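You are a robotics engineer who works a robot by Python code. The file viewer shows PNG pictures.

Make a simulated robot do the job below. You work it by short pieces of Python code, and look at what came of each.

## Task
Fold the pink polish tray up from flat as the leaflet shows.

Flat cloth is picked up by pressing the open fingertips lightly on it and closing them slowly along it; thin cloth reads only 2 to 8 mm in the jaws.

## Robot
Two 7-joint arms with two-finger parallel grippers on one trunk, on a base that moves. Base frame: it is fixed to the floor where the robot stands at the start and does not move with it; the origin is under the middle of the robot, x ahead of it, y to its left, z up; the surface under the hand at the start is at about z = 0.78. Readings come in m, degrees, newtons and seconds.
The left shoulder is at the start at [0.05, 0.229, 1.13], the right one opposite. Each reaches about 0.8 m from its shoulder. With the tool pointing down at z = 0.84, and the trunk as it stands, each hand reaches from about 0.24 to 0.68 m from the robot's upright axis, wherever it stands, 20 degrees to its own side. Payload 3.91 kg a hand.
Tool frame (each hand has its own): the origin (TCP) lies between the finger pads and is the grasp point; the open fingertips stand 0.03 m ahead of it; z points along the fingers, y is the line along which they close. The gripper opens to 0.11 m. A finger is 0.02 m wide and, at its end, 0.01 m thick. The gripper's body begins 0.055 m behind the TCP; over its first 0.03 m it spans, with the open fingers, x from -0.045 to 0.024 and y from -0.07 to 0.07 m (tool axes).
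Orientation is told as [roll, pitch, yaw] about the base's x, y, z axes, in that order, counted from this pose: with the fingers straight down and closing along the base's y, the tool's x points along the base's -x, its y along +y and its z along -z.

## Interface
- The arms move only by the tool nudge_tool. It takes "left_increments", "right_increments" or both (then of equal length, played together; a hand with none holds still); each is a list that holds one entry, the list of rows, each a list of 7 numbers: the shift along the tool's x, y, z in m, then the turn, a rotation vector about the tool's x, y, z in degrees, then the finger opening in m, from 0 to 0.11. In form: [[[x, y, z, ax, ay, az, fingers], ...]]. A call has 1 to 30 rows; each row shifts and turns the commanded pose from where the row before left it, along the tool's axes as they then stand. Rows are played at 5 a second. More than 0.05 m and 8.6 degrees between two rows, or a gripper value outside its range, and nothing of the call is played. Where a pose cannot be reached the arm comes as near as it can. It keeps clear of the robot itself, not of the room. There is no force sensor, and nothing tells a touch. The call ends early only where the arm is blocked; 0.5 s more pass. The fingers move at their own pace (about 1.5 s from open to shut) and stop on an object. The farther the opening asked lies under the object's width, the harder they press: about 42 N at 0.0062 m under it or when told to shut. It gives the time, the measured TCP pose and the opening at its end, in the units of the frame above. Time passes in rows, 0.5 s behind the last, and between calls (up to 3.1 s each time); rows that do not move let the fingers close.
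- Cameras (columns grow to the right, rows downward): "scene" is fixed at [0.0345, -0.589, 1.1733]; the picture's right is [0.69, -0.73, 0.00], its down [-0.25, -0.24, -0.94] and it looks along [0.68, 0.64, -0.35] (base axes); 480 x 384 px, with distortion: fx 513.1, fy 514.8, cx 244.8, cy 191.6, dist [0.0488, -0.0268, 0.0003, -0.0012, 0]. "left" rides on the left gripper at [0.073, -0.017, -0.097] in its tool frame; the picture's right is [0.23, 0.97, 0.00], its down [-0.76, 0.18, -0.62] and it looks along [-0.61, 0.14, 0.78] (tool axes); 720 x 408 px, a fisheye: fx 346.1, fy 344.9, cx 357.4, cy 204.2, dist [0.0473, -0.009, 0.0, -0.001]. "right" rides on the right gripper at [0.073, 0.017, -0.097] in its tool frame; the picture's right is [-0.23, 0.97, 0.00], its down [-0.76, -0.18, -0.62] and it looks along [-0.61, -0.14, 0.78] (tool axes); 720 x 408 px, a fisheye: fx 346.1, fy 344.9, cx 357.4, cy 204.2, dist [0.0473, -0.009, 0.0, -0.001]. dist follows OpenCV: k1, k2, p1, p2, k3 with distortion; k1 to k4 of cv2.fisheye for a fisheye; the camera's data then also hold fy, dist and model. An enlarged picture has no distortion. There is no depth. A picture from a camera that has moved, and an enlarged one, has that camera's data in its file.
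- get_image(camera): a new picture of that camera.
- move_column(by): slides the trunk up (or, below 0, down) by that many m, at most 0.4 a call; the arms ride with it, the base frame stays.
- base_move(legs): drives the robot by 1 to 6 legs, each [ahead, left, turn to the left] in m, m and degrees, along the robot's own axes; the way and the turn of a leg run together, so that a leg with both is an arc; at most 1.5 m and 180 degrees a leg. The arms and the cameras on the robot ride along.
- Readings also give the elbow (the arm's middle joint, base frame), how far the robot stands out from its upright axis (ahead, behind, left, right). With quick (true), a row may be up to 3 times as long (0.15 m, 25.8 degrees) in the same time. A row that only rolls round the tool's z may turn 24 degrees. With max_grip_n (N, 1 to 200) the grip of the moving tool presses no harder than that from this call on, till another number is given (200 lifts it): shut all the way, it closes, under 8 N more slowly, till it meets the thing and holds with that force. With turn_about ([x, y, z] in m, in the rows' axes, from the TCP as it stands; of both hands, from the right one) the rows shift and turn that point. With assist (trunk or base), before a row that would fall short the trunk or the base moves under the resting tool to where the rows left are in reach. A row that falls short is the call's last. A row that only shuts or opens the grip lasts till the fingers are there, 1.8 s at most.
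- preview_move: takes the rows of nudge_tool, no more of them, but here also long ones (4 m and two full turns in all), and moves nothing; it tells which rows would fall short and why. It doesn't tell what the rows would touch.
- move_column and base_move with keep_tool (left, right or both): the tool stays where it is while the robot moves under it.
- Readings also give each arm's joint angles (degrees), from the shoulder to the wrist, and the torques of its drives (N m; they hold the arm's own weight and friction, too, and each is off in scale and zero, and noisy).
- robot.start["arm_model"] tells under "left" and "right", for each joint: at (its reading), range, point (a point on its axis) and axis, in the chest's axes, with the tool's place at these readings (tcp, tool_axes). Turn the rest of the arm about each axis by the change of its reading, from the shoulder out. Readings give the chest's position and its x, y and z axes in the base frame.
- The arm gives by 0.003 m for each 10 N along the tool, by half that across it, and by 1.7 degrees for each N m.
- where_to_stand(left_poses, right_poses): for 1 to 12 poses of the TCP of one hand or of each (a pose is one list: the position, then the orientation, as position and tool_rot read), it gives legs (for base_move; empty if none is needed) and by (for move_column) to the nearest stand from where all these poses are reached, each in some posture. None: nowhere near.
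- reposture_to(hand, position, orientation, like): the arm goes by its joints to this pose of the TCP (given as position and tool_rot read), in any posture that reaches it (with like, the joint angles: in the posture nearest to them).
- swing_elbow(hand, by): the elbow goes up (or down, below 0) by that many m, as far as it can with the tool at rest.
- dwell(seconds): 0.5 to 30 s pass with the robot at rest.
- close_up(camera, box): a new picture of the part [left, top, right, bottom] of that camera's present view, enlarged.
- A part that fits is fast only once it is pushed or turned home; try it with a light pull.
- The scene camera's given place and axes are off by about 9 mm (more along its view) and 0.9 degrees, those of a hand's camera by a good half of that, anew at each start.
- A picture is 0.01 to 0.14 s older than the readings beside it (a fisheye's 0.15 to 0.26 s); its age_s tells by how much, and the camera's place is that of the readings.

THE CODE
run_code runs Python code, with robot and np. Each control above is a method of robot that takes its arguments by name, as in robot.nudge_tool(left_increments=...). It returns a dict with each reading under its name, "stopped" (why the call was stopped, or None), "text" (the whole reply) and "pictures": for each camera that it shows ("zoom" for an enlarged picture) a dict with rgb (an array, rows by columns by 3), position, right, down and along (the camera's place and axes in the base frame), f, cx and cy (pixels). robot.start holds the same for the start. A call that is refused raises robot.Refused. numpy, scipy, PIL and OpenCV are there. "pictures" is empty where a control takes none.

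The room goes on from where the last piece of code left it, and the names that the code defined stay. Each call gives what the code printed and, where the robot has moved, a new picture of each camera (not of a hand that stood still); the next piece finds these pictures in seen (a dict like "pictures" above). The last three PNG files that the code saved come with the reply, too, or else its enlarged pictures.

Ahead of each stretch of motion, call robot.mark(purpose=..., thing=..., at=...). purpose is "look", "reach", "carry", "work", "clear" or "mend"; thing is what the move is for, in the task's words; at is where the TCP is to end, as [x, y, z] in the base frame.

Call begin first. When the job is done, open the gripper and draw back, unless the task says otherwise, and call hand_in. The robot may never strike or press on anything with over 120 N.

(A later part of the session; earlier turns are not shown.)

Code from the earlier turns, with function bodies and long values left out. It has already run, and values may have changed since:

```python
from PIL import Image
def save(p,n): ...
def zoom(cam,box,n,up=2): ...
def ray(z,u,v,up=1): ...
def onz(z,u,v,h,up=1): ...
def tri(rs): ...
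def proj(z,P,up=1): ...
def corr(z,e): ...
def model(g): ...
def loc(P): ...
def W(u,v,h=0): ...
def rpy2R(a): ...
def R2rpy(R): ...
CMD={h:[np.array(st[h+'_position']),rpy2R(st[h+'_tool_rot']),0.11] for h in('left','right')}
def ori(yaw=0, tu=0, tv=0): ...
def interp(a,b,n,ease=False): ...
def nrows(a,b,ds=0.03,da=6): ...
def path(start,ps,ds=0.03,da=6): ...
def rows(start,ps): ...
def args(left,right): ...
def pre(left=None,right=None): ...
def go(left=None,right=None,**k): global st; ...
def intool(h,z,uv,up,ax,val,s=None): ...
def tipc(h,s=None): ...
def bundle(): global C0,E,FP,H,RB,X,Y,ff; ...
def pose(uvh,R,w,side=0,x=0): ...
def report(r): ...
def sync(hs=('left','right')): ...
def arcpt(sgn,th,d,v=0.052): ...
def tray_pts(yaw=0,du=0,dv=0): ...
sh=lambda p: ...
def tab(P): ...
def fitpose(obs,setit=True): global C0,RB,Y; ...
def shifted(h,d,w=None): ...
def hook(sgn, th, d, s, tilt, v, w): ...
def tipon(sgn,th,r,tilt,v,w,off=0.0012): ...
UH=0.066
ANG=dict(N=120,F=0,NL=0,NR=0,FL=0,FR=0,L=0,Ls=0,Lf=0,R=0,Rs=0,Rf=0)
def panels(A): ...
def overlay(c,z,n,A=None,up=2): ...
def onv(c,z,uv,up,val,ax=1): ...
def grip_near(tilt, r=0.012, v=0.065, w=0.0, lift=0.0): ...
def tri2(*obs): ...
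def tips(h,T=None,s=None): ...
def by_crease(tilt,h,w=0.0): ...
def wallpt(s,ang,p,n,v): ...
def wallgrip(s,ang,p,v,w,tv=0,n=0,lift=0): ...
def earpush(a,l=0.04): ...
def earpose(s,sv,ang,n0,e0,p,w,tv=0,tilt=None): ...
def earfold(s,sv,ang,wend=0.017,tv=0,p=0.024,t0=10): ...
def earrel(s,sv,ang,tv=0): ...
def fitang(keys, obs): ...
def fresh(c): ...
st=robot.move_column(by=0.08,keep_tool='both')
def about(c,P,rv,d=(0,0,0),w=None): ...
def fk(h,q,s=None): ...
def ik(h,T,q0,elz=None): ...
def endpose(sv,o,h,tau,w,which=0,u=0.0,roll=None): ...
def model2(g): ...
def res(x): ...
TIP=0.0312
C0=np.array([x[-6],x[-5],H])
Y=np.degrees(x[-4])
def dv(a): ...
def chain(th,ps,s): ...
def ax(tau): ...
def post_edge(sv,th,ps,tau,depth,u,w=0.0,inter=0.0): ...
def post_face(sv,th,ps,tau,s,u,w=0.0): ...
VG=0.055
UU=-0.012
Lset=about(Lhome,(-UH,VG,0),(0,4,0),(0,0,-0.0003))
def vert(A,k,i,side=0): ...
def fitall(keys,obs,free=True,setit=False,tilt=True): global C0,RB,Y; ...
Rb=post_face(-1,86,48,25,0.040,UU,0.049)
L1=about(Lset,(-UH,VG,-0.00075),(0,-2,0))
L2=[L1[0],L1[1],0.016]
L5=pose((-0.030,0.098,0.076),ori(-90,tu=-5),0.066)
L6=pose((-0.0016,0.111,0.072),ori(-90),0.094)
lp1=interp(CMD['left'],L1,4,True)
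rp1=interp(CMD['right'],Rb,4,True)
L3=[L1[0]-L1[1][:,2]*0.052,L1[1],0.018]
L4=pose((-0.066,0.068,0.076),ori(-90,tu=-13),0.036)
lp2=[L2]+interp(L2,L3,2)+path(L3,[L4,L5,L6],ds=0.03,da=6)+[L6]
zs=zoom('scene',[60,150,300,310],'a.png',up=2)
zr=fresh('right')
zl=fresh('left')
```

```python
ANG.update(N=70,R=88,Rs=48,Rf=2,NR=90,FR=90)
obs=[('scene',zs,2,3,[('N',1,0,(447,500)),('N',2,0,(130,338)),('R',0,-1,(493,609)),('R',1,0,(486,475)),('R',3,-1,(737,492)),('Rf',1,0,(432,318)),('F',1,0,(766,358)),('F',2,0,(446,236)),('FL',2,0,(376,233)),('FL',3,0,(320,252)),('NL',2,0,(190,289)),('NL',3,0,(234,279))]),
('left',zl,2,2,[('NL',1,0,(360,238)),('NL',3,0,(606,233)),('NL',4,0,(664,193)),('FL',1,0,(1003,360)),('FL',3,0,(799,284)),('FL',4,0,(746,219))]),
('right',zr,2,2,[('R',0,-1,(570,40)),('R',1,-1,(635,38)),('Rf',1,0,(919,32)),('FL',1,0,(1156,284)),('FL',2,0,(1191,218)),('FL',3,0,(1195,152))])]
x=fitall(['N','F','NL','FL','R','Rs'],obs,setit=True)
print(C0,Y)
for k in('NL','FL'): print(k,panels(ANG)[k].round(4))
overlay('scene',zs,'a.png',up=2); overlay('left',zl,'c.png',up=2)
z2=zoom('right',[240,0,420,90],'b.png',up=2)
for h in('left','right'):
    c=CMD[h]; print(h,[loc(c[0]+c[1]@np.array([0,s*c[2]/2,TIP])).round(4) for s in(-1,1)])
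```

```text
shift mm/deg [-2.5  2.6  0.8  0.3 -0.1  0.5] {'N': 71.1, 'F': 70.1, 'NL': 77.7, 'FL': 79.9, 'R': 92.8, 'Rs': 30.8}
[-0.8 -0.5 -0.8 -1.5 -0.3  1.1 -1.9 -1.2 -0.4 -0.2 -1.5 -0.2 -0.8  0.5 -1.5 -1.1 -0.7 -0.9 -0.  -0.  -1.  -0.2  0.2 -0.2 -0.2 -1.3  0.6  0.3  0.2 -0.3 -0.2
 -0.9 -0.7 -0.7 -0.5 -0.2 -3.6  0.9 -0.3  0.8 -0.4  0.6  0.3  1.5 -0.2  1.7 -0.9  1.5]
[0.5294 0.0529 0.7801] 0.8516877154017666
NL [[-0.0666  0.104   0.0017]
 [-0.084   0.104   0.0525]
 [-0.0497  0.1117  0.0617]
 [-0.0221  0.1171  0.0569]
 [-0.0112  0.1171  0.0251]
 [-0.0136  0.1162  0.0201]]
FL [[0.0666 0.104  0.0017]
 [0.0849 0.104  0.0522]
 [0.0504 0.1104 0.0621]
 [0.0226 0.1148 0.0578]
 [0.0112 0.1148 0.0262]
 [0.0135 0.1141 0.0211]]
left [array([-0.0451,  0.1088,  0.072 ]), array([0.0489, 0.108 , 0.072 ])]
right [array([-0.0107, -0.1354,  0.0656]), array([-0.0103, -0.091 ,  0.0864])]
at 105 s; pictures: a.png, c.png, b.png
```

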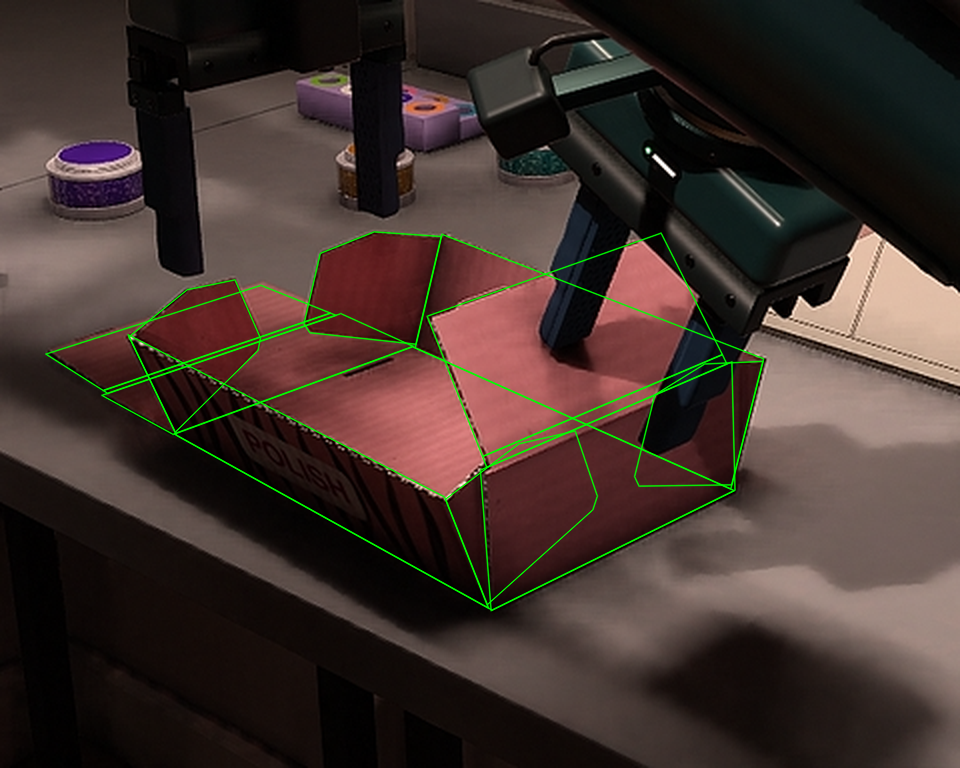

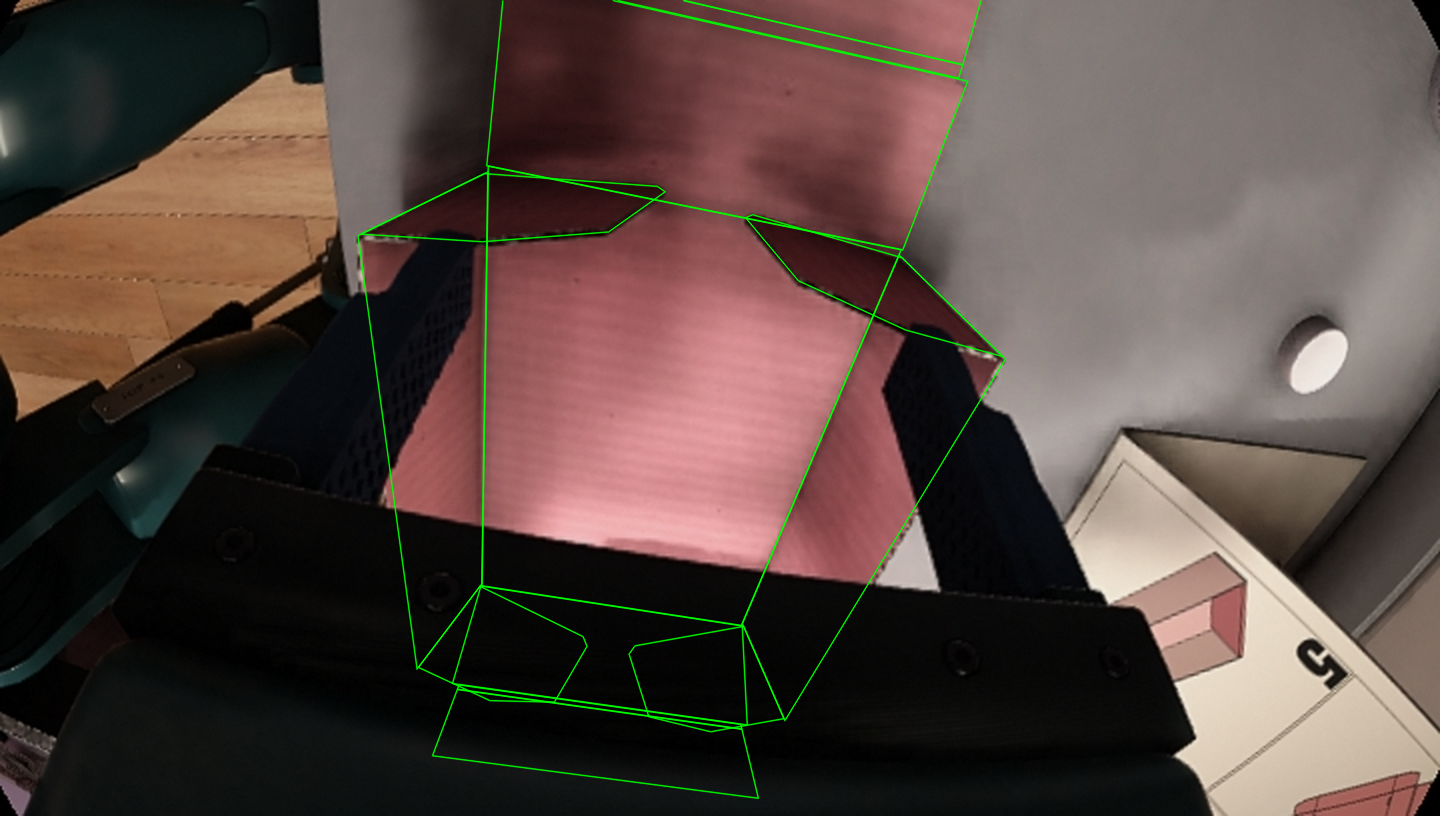

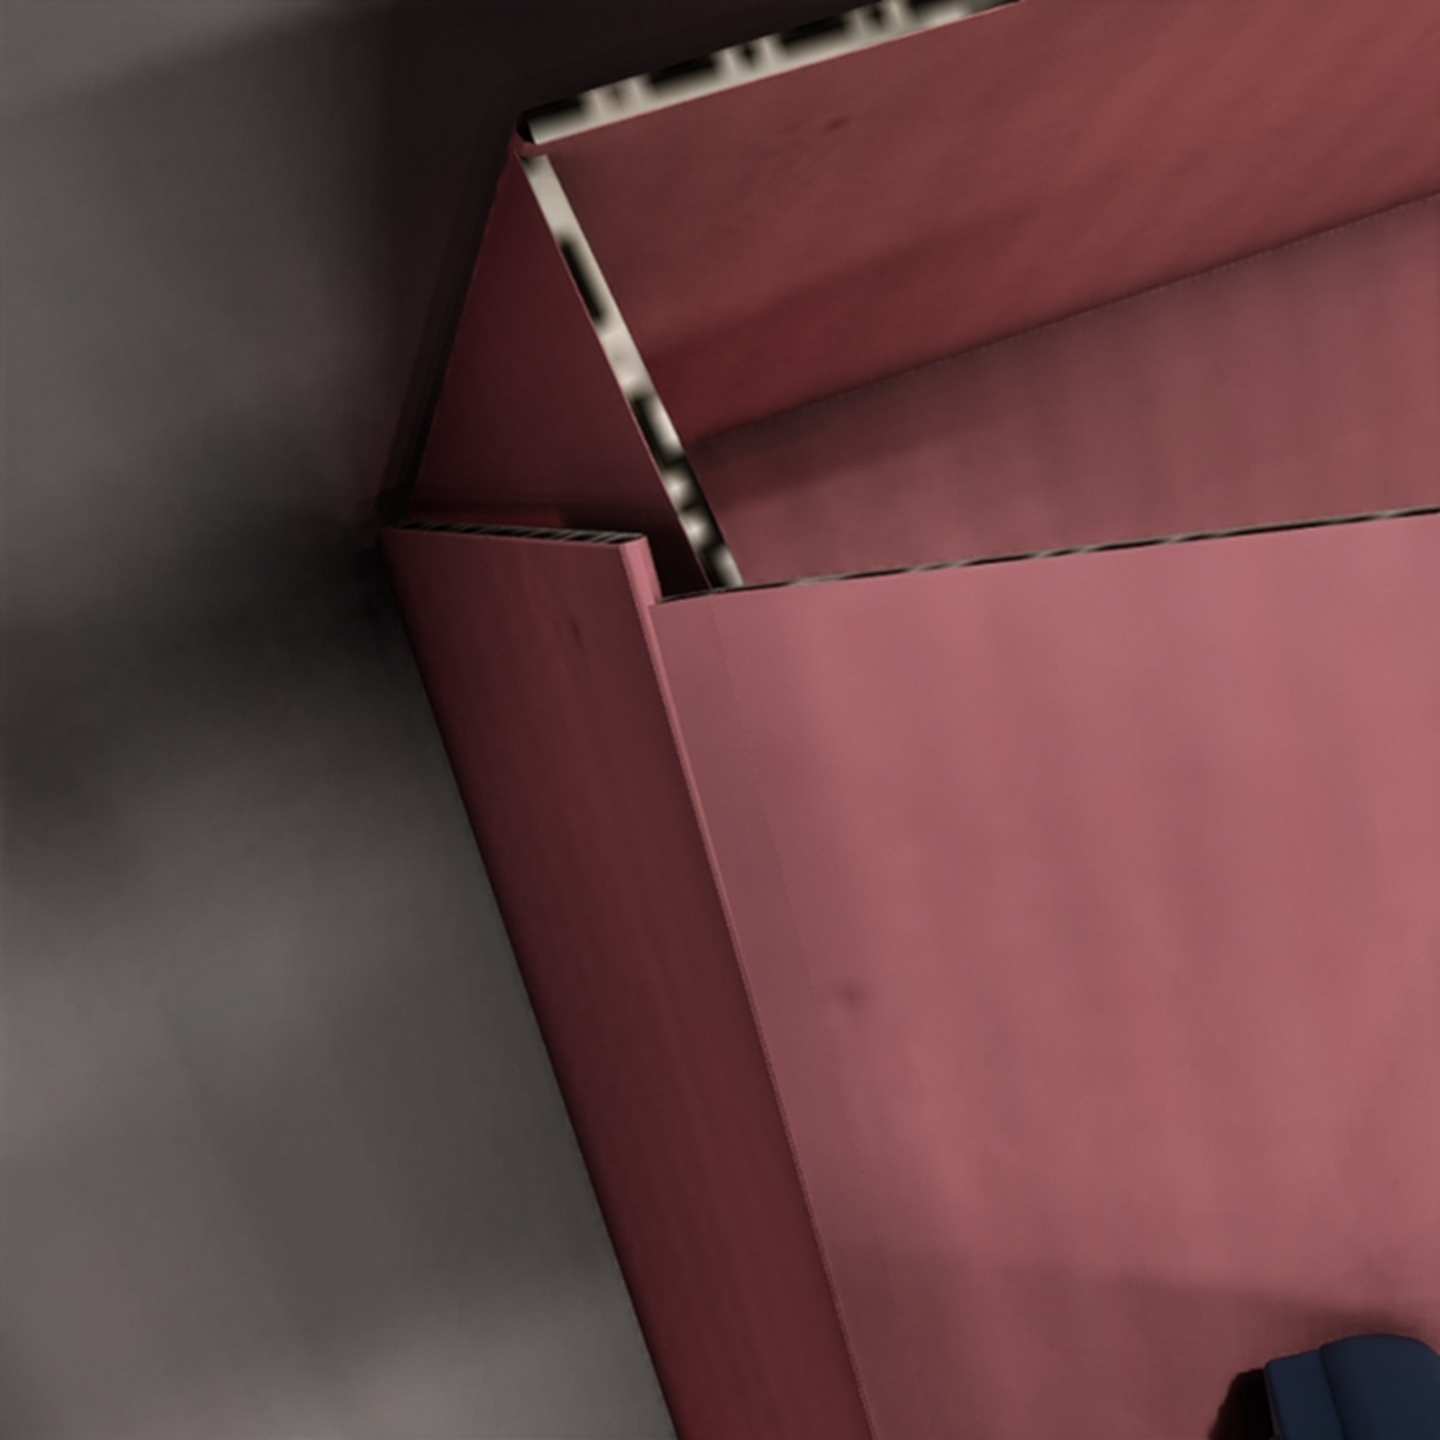

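```python
def earcorner(a):
    t=np.radians(a); return 0.066+0.0531*np.cos(t)-0.0355*np.sin(t), -0.00075+0.0531*np.sin(t)+0.0355*np.cos(t)
lp=[pose((0.0015,0.110,0.066),ori(-90),0.094),pose((0.0015,0.110,0.0615),ori(-90),0.094),pose((0.0015,0.110,0.0600),ori(-90),0.094)]
for a in (73.5,76,78.5,81,83.5,86,88):
    u,h=earcorner(a); lp.append(pose((0.001,0.110,h-0.0012),ori(-90),round(2*(u-0.0025),4)))
    print(a,round(u,4),round(h,4),lp[-1][2])
lp.append(lp[-1])
rp=interp(CMD['right'],shifted('right',(0,-0.005,0.001)),2)
robot.mark(purpose='work',thing='side walls of the pink polish tray',at=[float(x) for x in lp[-1][0]])
go(lp,rp)
zs=zoom('scene',[60,150,300,310],'a.png',up=2)
zr=fresh('right'); Image.fromarray(zr['rgb']).resize((1440,816),Image.LANCZOS).save('b.png')
zl=fresh('left'); Image.fromarray(zl['rgb']).resize((1440,816),Image.LANCZOS).save('c.png')
```

```text
73.5 0.047 0.0602 0.0891
76 0.0444 0.0594 0.0838
78.5 0.0418 0.0584 0.0786
81 0.0392 0.0572 0.0735
83.5 0.0367 0.056 0.0685
86 0.0343 0.0547 0.0636
88 0.0324 0.0536 0.0597
t 108.2 stopped None
left tip- [-0.0296  0.1099  0.0554] tip+ [0.0298 0.1101 0.0556] err mm [-1.  -0.   3.1] rot err [ 0.1 -0.2  0.1] w 0.0594
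   q [85.7, 34.1, -114.1, 108.6, 77.2, -66.5, -16.8] tq [9.51, 0.41, 3.86, 0.36, -0.15, 0.22, 0.07]
right tip- [-0.0111 -0.1389  0.0652] tip+ [-0.0108 -0.0942  0.0864] err mm [-0.4  1.5 -1.3] rot err [0.3 0.1 0.2] w 0.0495
   q [33.1, 46.0, -53.9, 119.4, -115.0, 75.6, -117.2] tq [5.2, 1.7, 3.86, 4.4, 0.14, -0.34, -0.06]
at 108 s; pictures: scene, right, left, a.png, b.png, c.png
```

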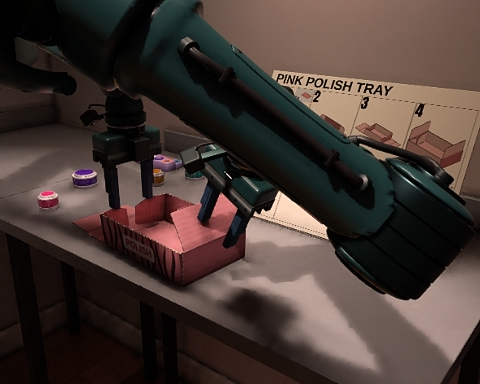

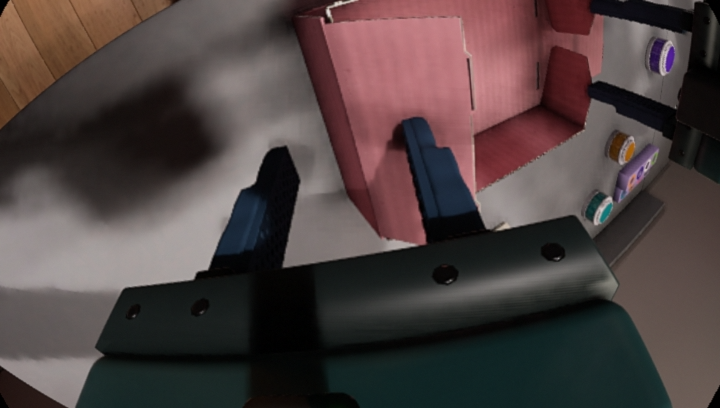

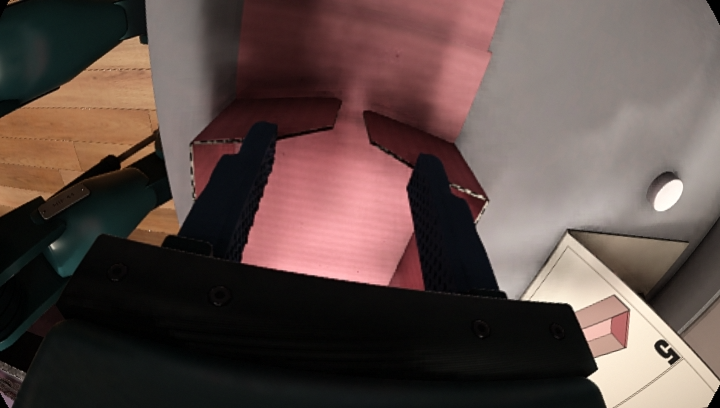

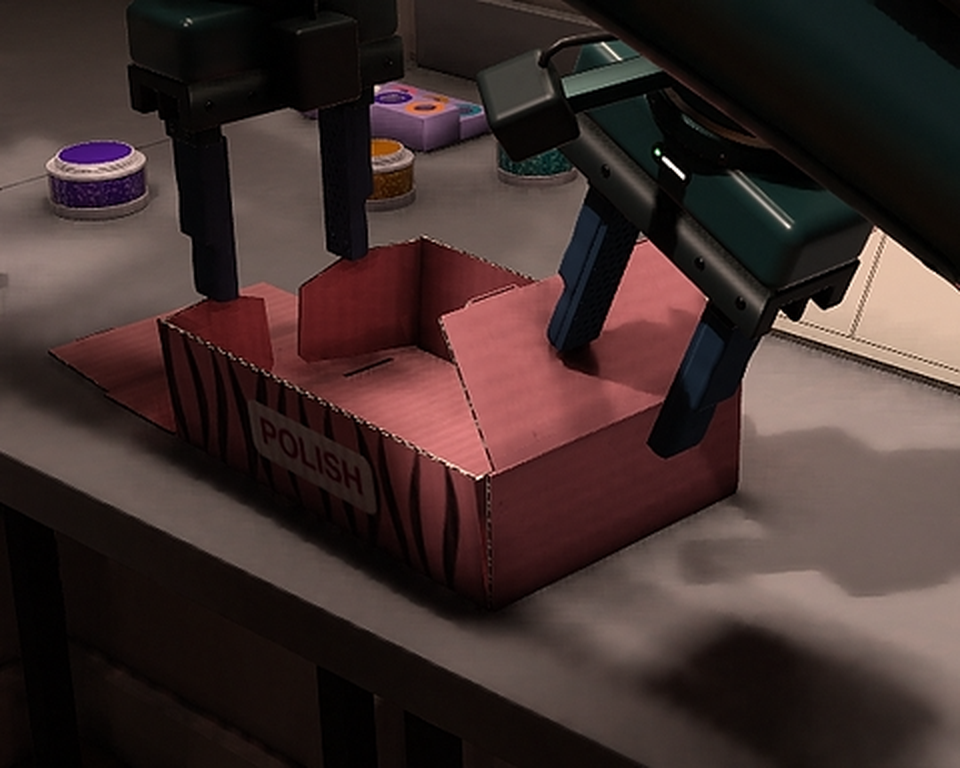

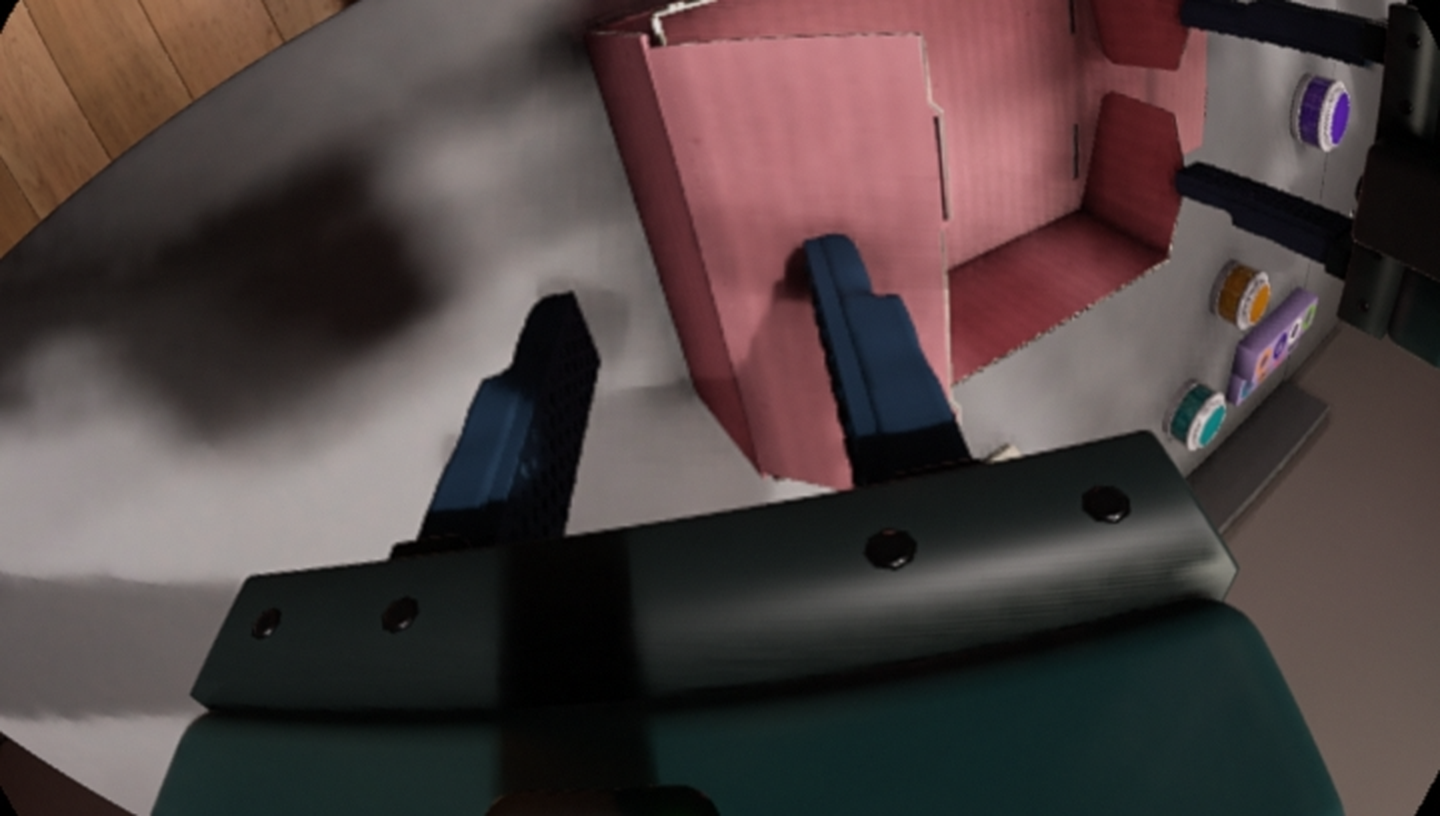

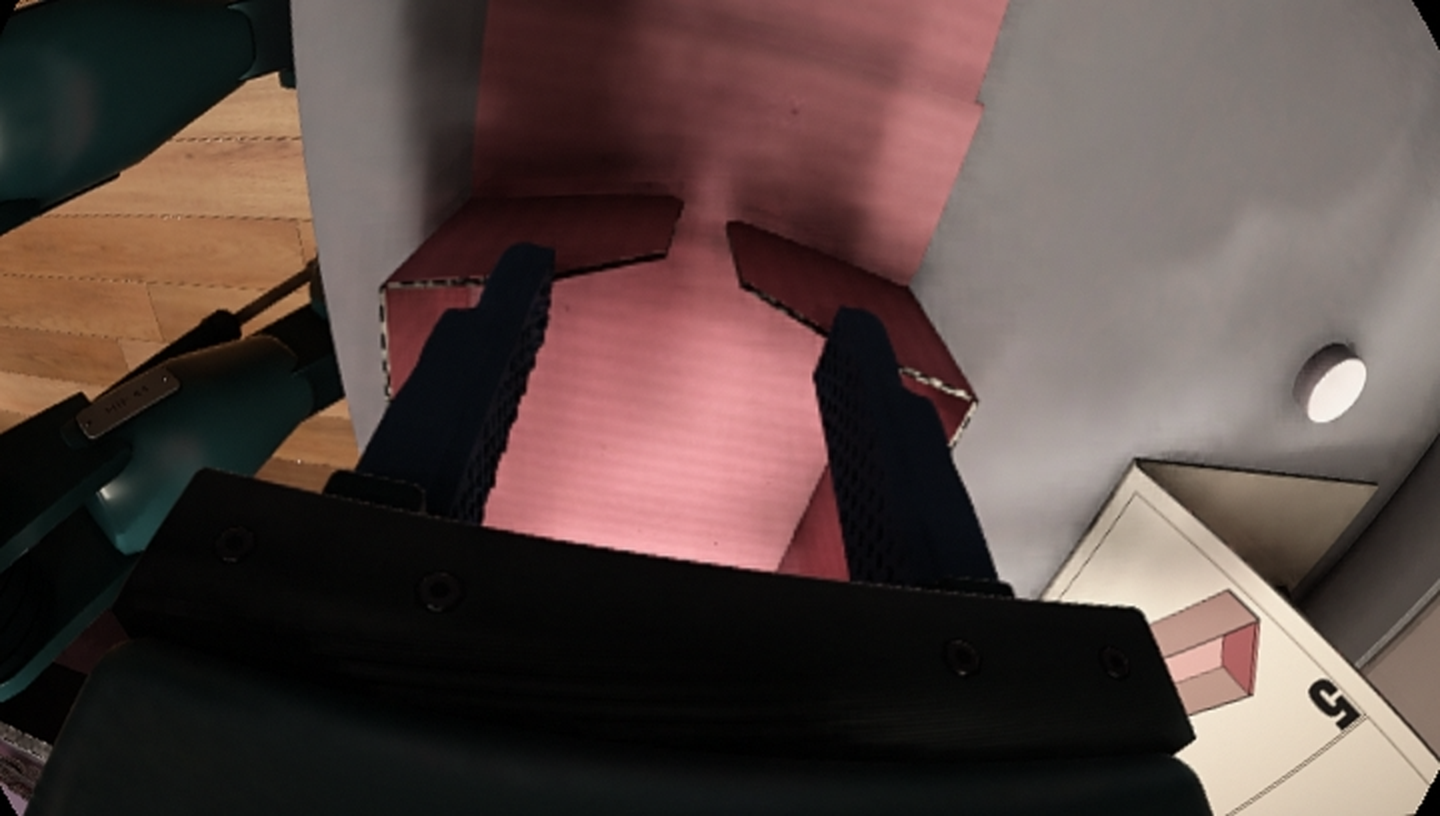

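```python
ANG.update(N=85,F=85,R=91,Rs=30,Rf=2,NR=95,FR=95)
obs=[('scene',zs,2,3,[('N',1,0,(481,479)),('N',2,0,(161,320)),('R',0,-1,(493,609)),('R',1,0,(489,476)),('R',3,-1,(737,492)),('Rf',1,0,(442,317)),('F',2,0,(422,238)),('FL',3,0,(300,286)),('NL',3,0,(264,299))]),
('left',zl,2,2,[('NL',1,0,(384,286)),('NL',3,0,(666,255)),('NL',4,0,(683,203)),('FL',1,0,(978,402)),('FL',3,0,(742,287)),('FL',4,0,(728,226))]),
('right',zr,2,2,[('R',0,-1,(585,34)),('R',1,-1,(646,35)),('Rf',1,0,(922,35)),('N',1,0,(655,16)),('FL',1,0,(1169,258)),('FL',3,0,(1174,113)),('NL',3,0,(1178,69))])]
x=fitall(['N','F','NL','FL','R','Rs'],obs,setit=False)
z2=zoom('right',[270,0,390,70],'b.png',up=2)
z3=zoom('right',[340,200,440,260],'c.png',up=2)
```

```text
shift mm/deg [ 0.6  0.3  0.7  0.3 -0.1 -0. ] {'N': 85.6, 'F': 84.8, 'NL': 76.9, 'FL': 80.3, 'R': 89.5, 'Rs': 30.0}
[-2.  -0.6 -1.3 -0.9 -0.2  0.9 -0.7 -0.8 -0.2 -0.4 -0.7 -0.4 -1.  -1.4 -0.3 -0.2 -1.2 -0.9  1.5  0.3 -0.2  0.3  0.  -0.1 -0.9 -1.9  0.5  0.2 -0.1  0.1 -1.6
  0.3 -0.2  0.3 -0.2  0.1 -0.8  0.1  0.6  0.  -0.1  1.  -0.1  0.9]
at 108 s; pictures: b.png, c.png
```

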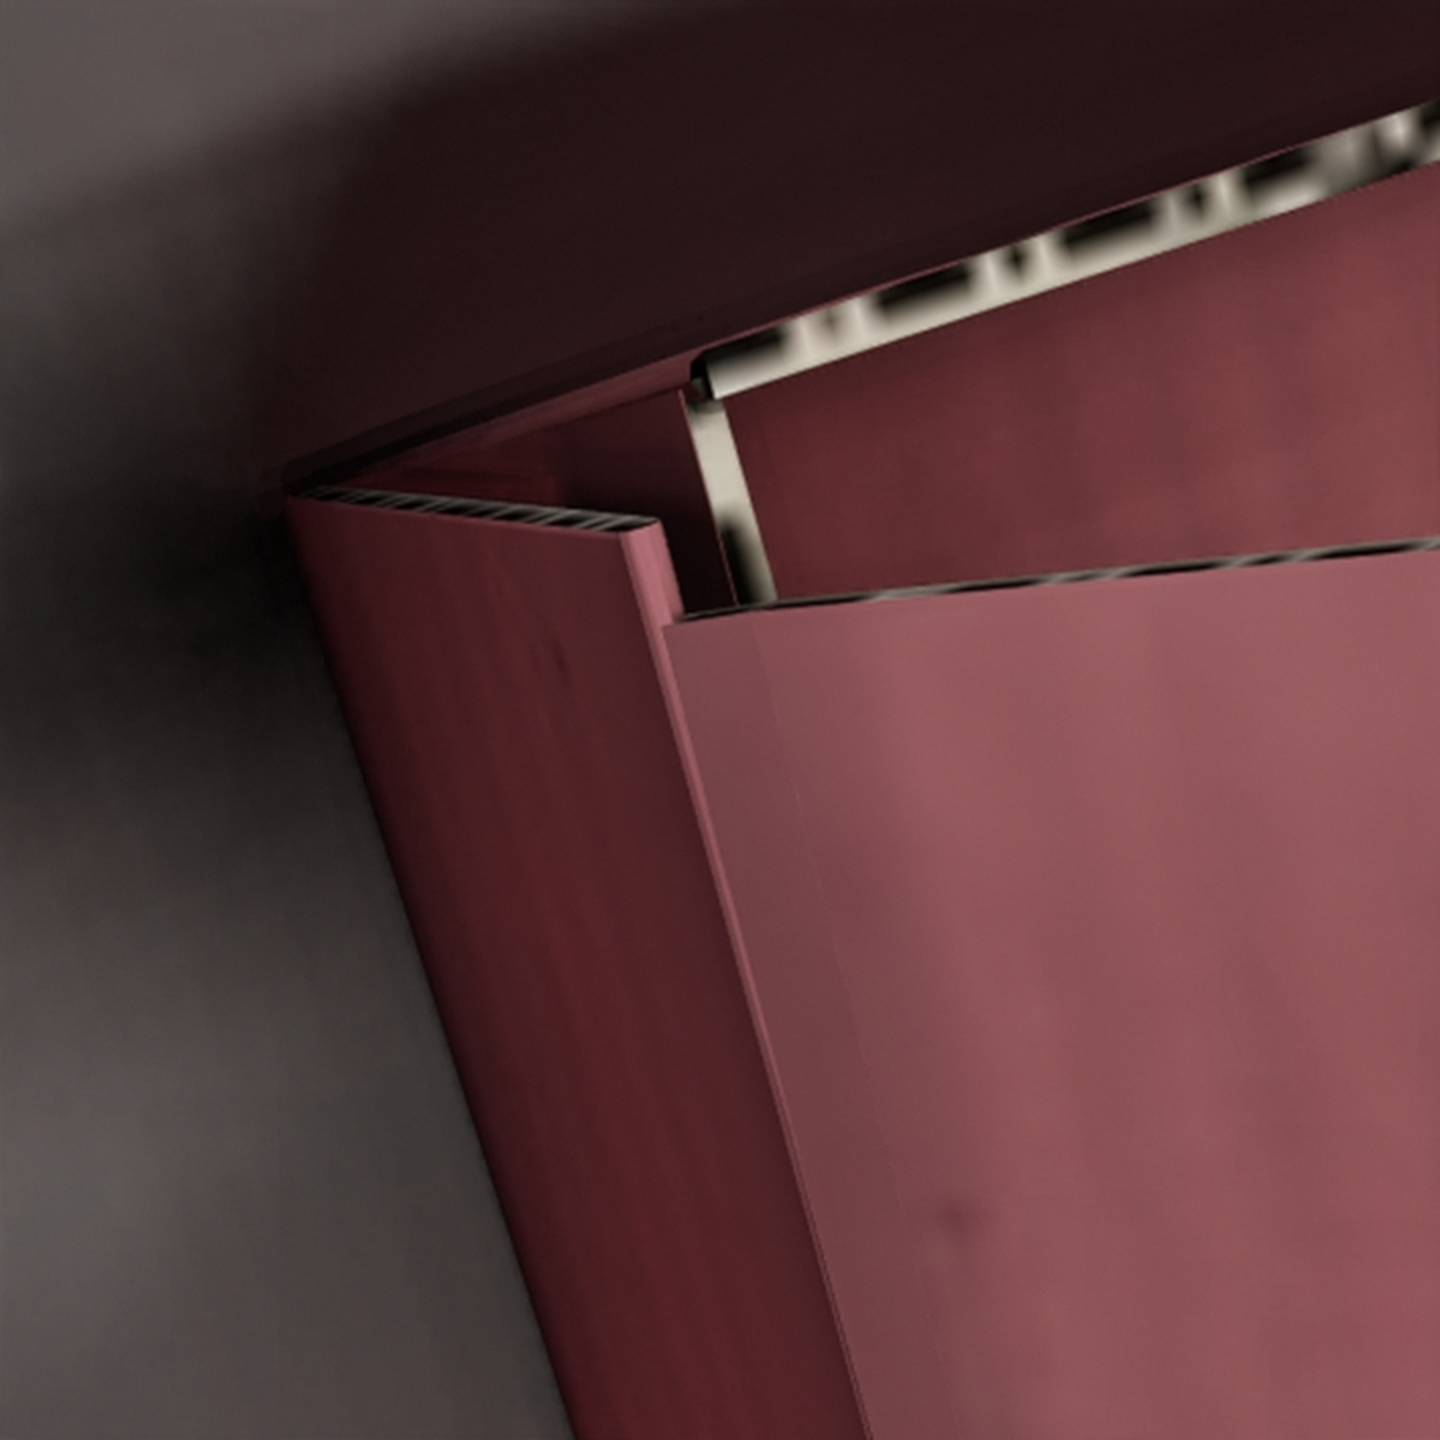

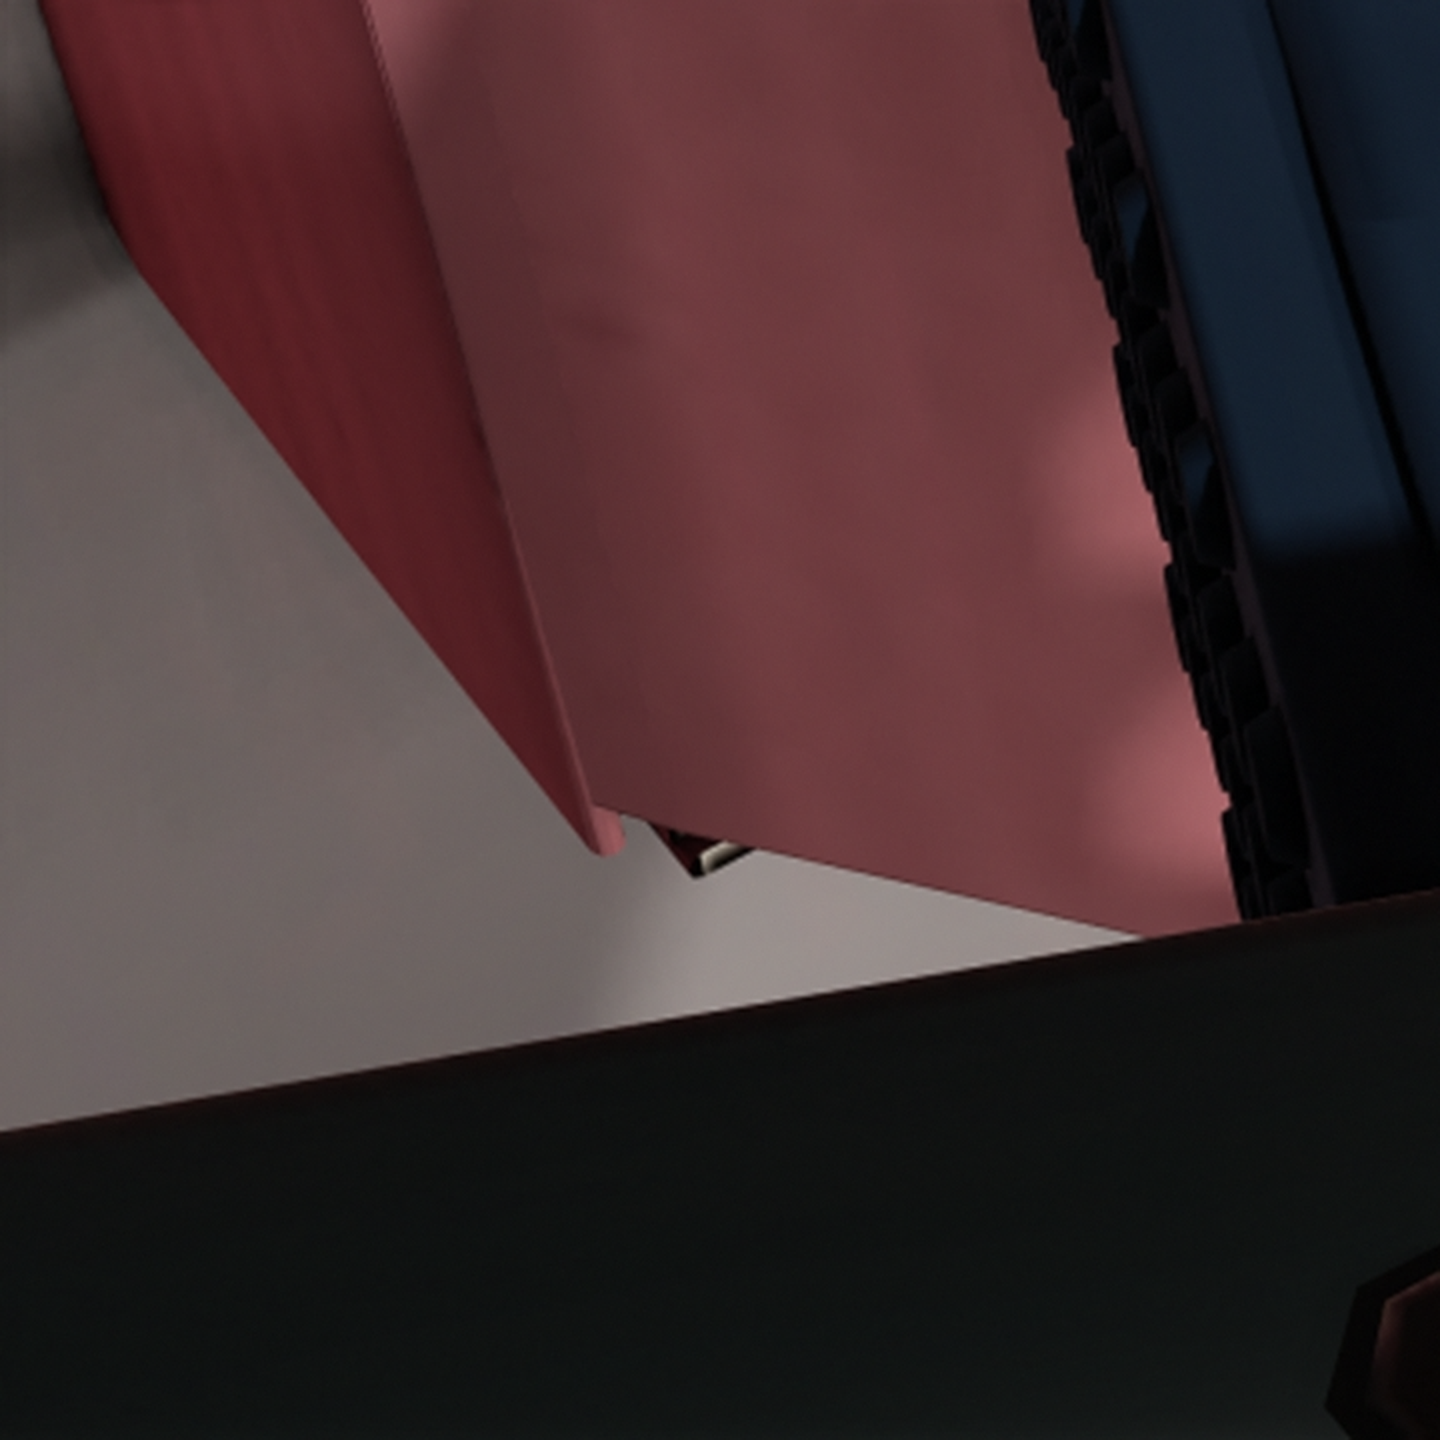

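```python
UU=-0.010
def rollpose(sv,ps,tau,s,u,oo,th=91):
    z,y=ax(tau); n=dv(th+ps-90); P=chain(th,ps,s)+0.00075*n
    U=P+0.003*n-0.007*y+0.003*z if th+ps<180-tau else P
    w=(oo-U[0])/np.cos(np.radians(tau))
    return endpose(sv,*U,tau,w,1,u),U,w
rp=[]
for ps,tau,s,oo in [(38,25,.040,.031),(46,25,.039,.024),(55,25,.039,.019),(64,24,.038,.012),(73,23,.036,.009),(82,21,.035,.006),(91,18,.035,.005),(100,15,.035,.004),(110,12,.035,.004)]:
    p,U,w=rollpose(-1,ps,tau,s,UU,oo); print(ps,tau,U.round(4),round(w,4)); rp.append(p)
```

```text
38 25 [-0.0196  0.0886] 0.0559
46 25 [-0.0236  0.0843] 0.0525
55 25 [-0.0282  0.0798] 0.052
64 24 [-0.031   0.0742] 0.047
73 23 [-0.038   0.0708] 0.051
82 21 [-0.0385  0.065 ] 0.0476
91 18 [-0.0391  0.0593] 0.0463
100 15 [-0.0388  0.0535] 0.0443
110 12 [-0.0374  0.0473] 0.0424
at 108 s; pictures: none, as the robot has not moved
```

```python
rp=[]
for ps,tau,s,w in [(35,25,.039,.049),(40,25,.039,.049),(47,25,.039,.049),(55,25,.038,.049),(64,24,.038,.049),(73,23,.035,.049),(82,21,.035,.049),(91,18,.035,.0459),(100,15,.035,.0459),(110,12,.035,.0425)]:
    p,U,_=rollpose(-1,ps,tau,s,UU,0); rp.append(endpose(-1,*U,tau,w,1,UU))
rp=[rp[0]]*0+interp(CMD['right'],rp[0],2)+rp[1:]+[rp[-1]]
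lp=[pose((0.001,0.110,0.0510),ori(-90),0.056),pose((0.001,0.110,0.0502),ori(-90),0.056)]
print(robot.preview_move(**args(lp,rp))['text'])
robot.mark(purpose='work',thing='right end flap of the pink polish tray',at=[float(x) for x in rp[-1][0]])
go(lp,rp)
zs=zoom('scene',[130,170,280,300],'a.png',up=2)
zr=fresh('right'); Image.fromarray(zr['rgb']).resize((1440,816),Image.LANCZOS).save('b.png')
z2=zoom('right',[220,0,400,100],'c.png',up=2)
```

```text
every row is in reach
t 110.8 stopped None
left tip- [-0.0276  0.1096  0.0539] tip+ [0.0277 0.1096 0.0543] err mm [-1.1 -0.5  3.9] rot err [ 0.2 -0.4  0. ] w 0.0553
   q [85.6, 34.0, -114.1, 108.6, 76.8, -66.4, -16.5] tq [8.56, 0.64, 3.34, 0.41, -0.07, -0.02, -0.06]
right tip- [-0.0102 -0.1104  0.0383] tip+ [-0.0102 -0.0689  0.0472] err mm [-0.1 -0.4 -0.1] rot err [ 0.1  0.2 -0.1] w 0.0425
   q [39.0, 33.5, -63.5, 112.5, -125.9, 87.3, -109.2] tq [6.54, 0.74, 3.6, 4.39, 0.11, -0.11, -0.06]
at 111 s; pictures: scene, right, left, a.png, b.png, c.png
```

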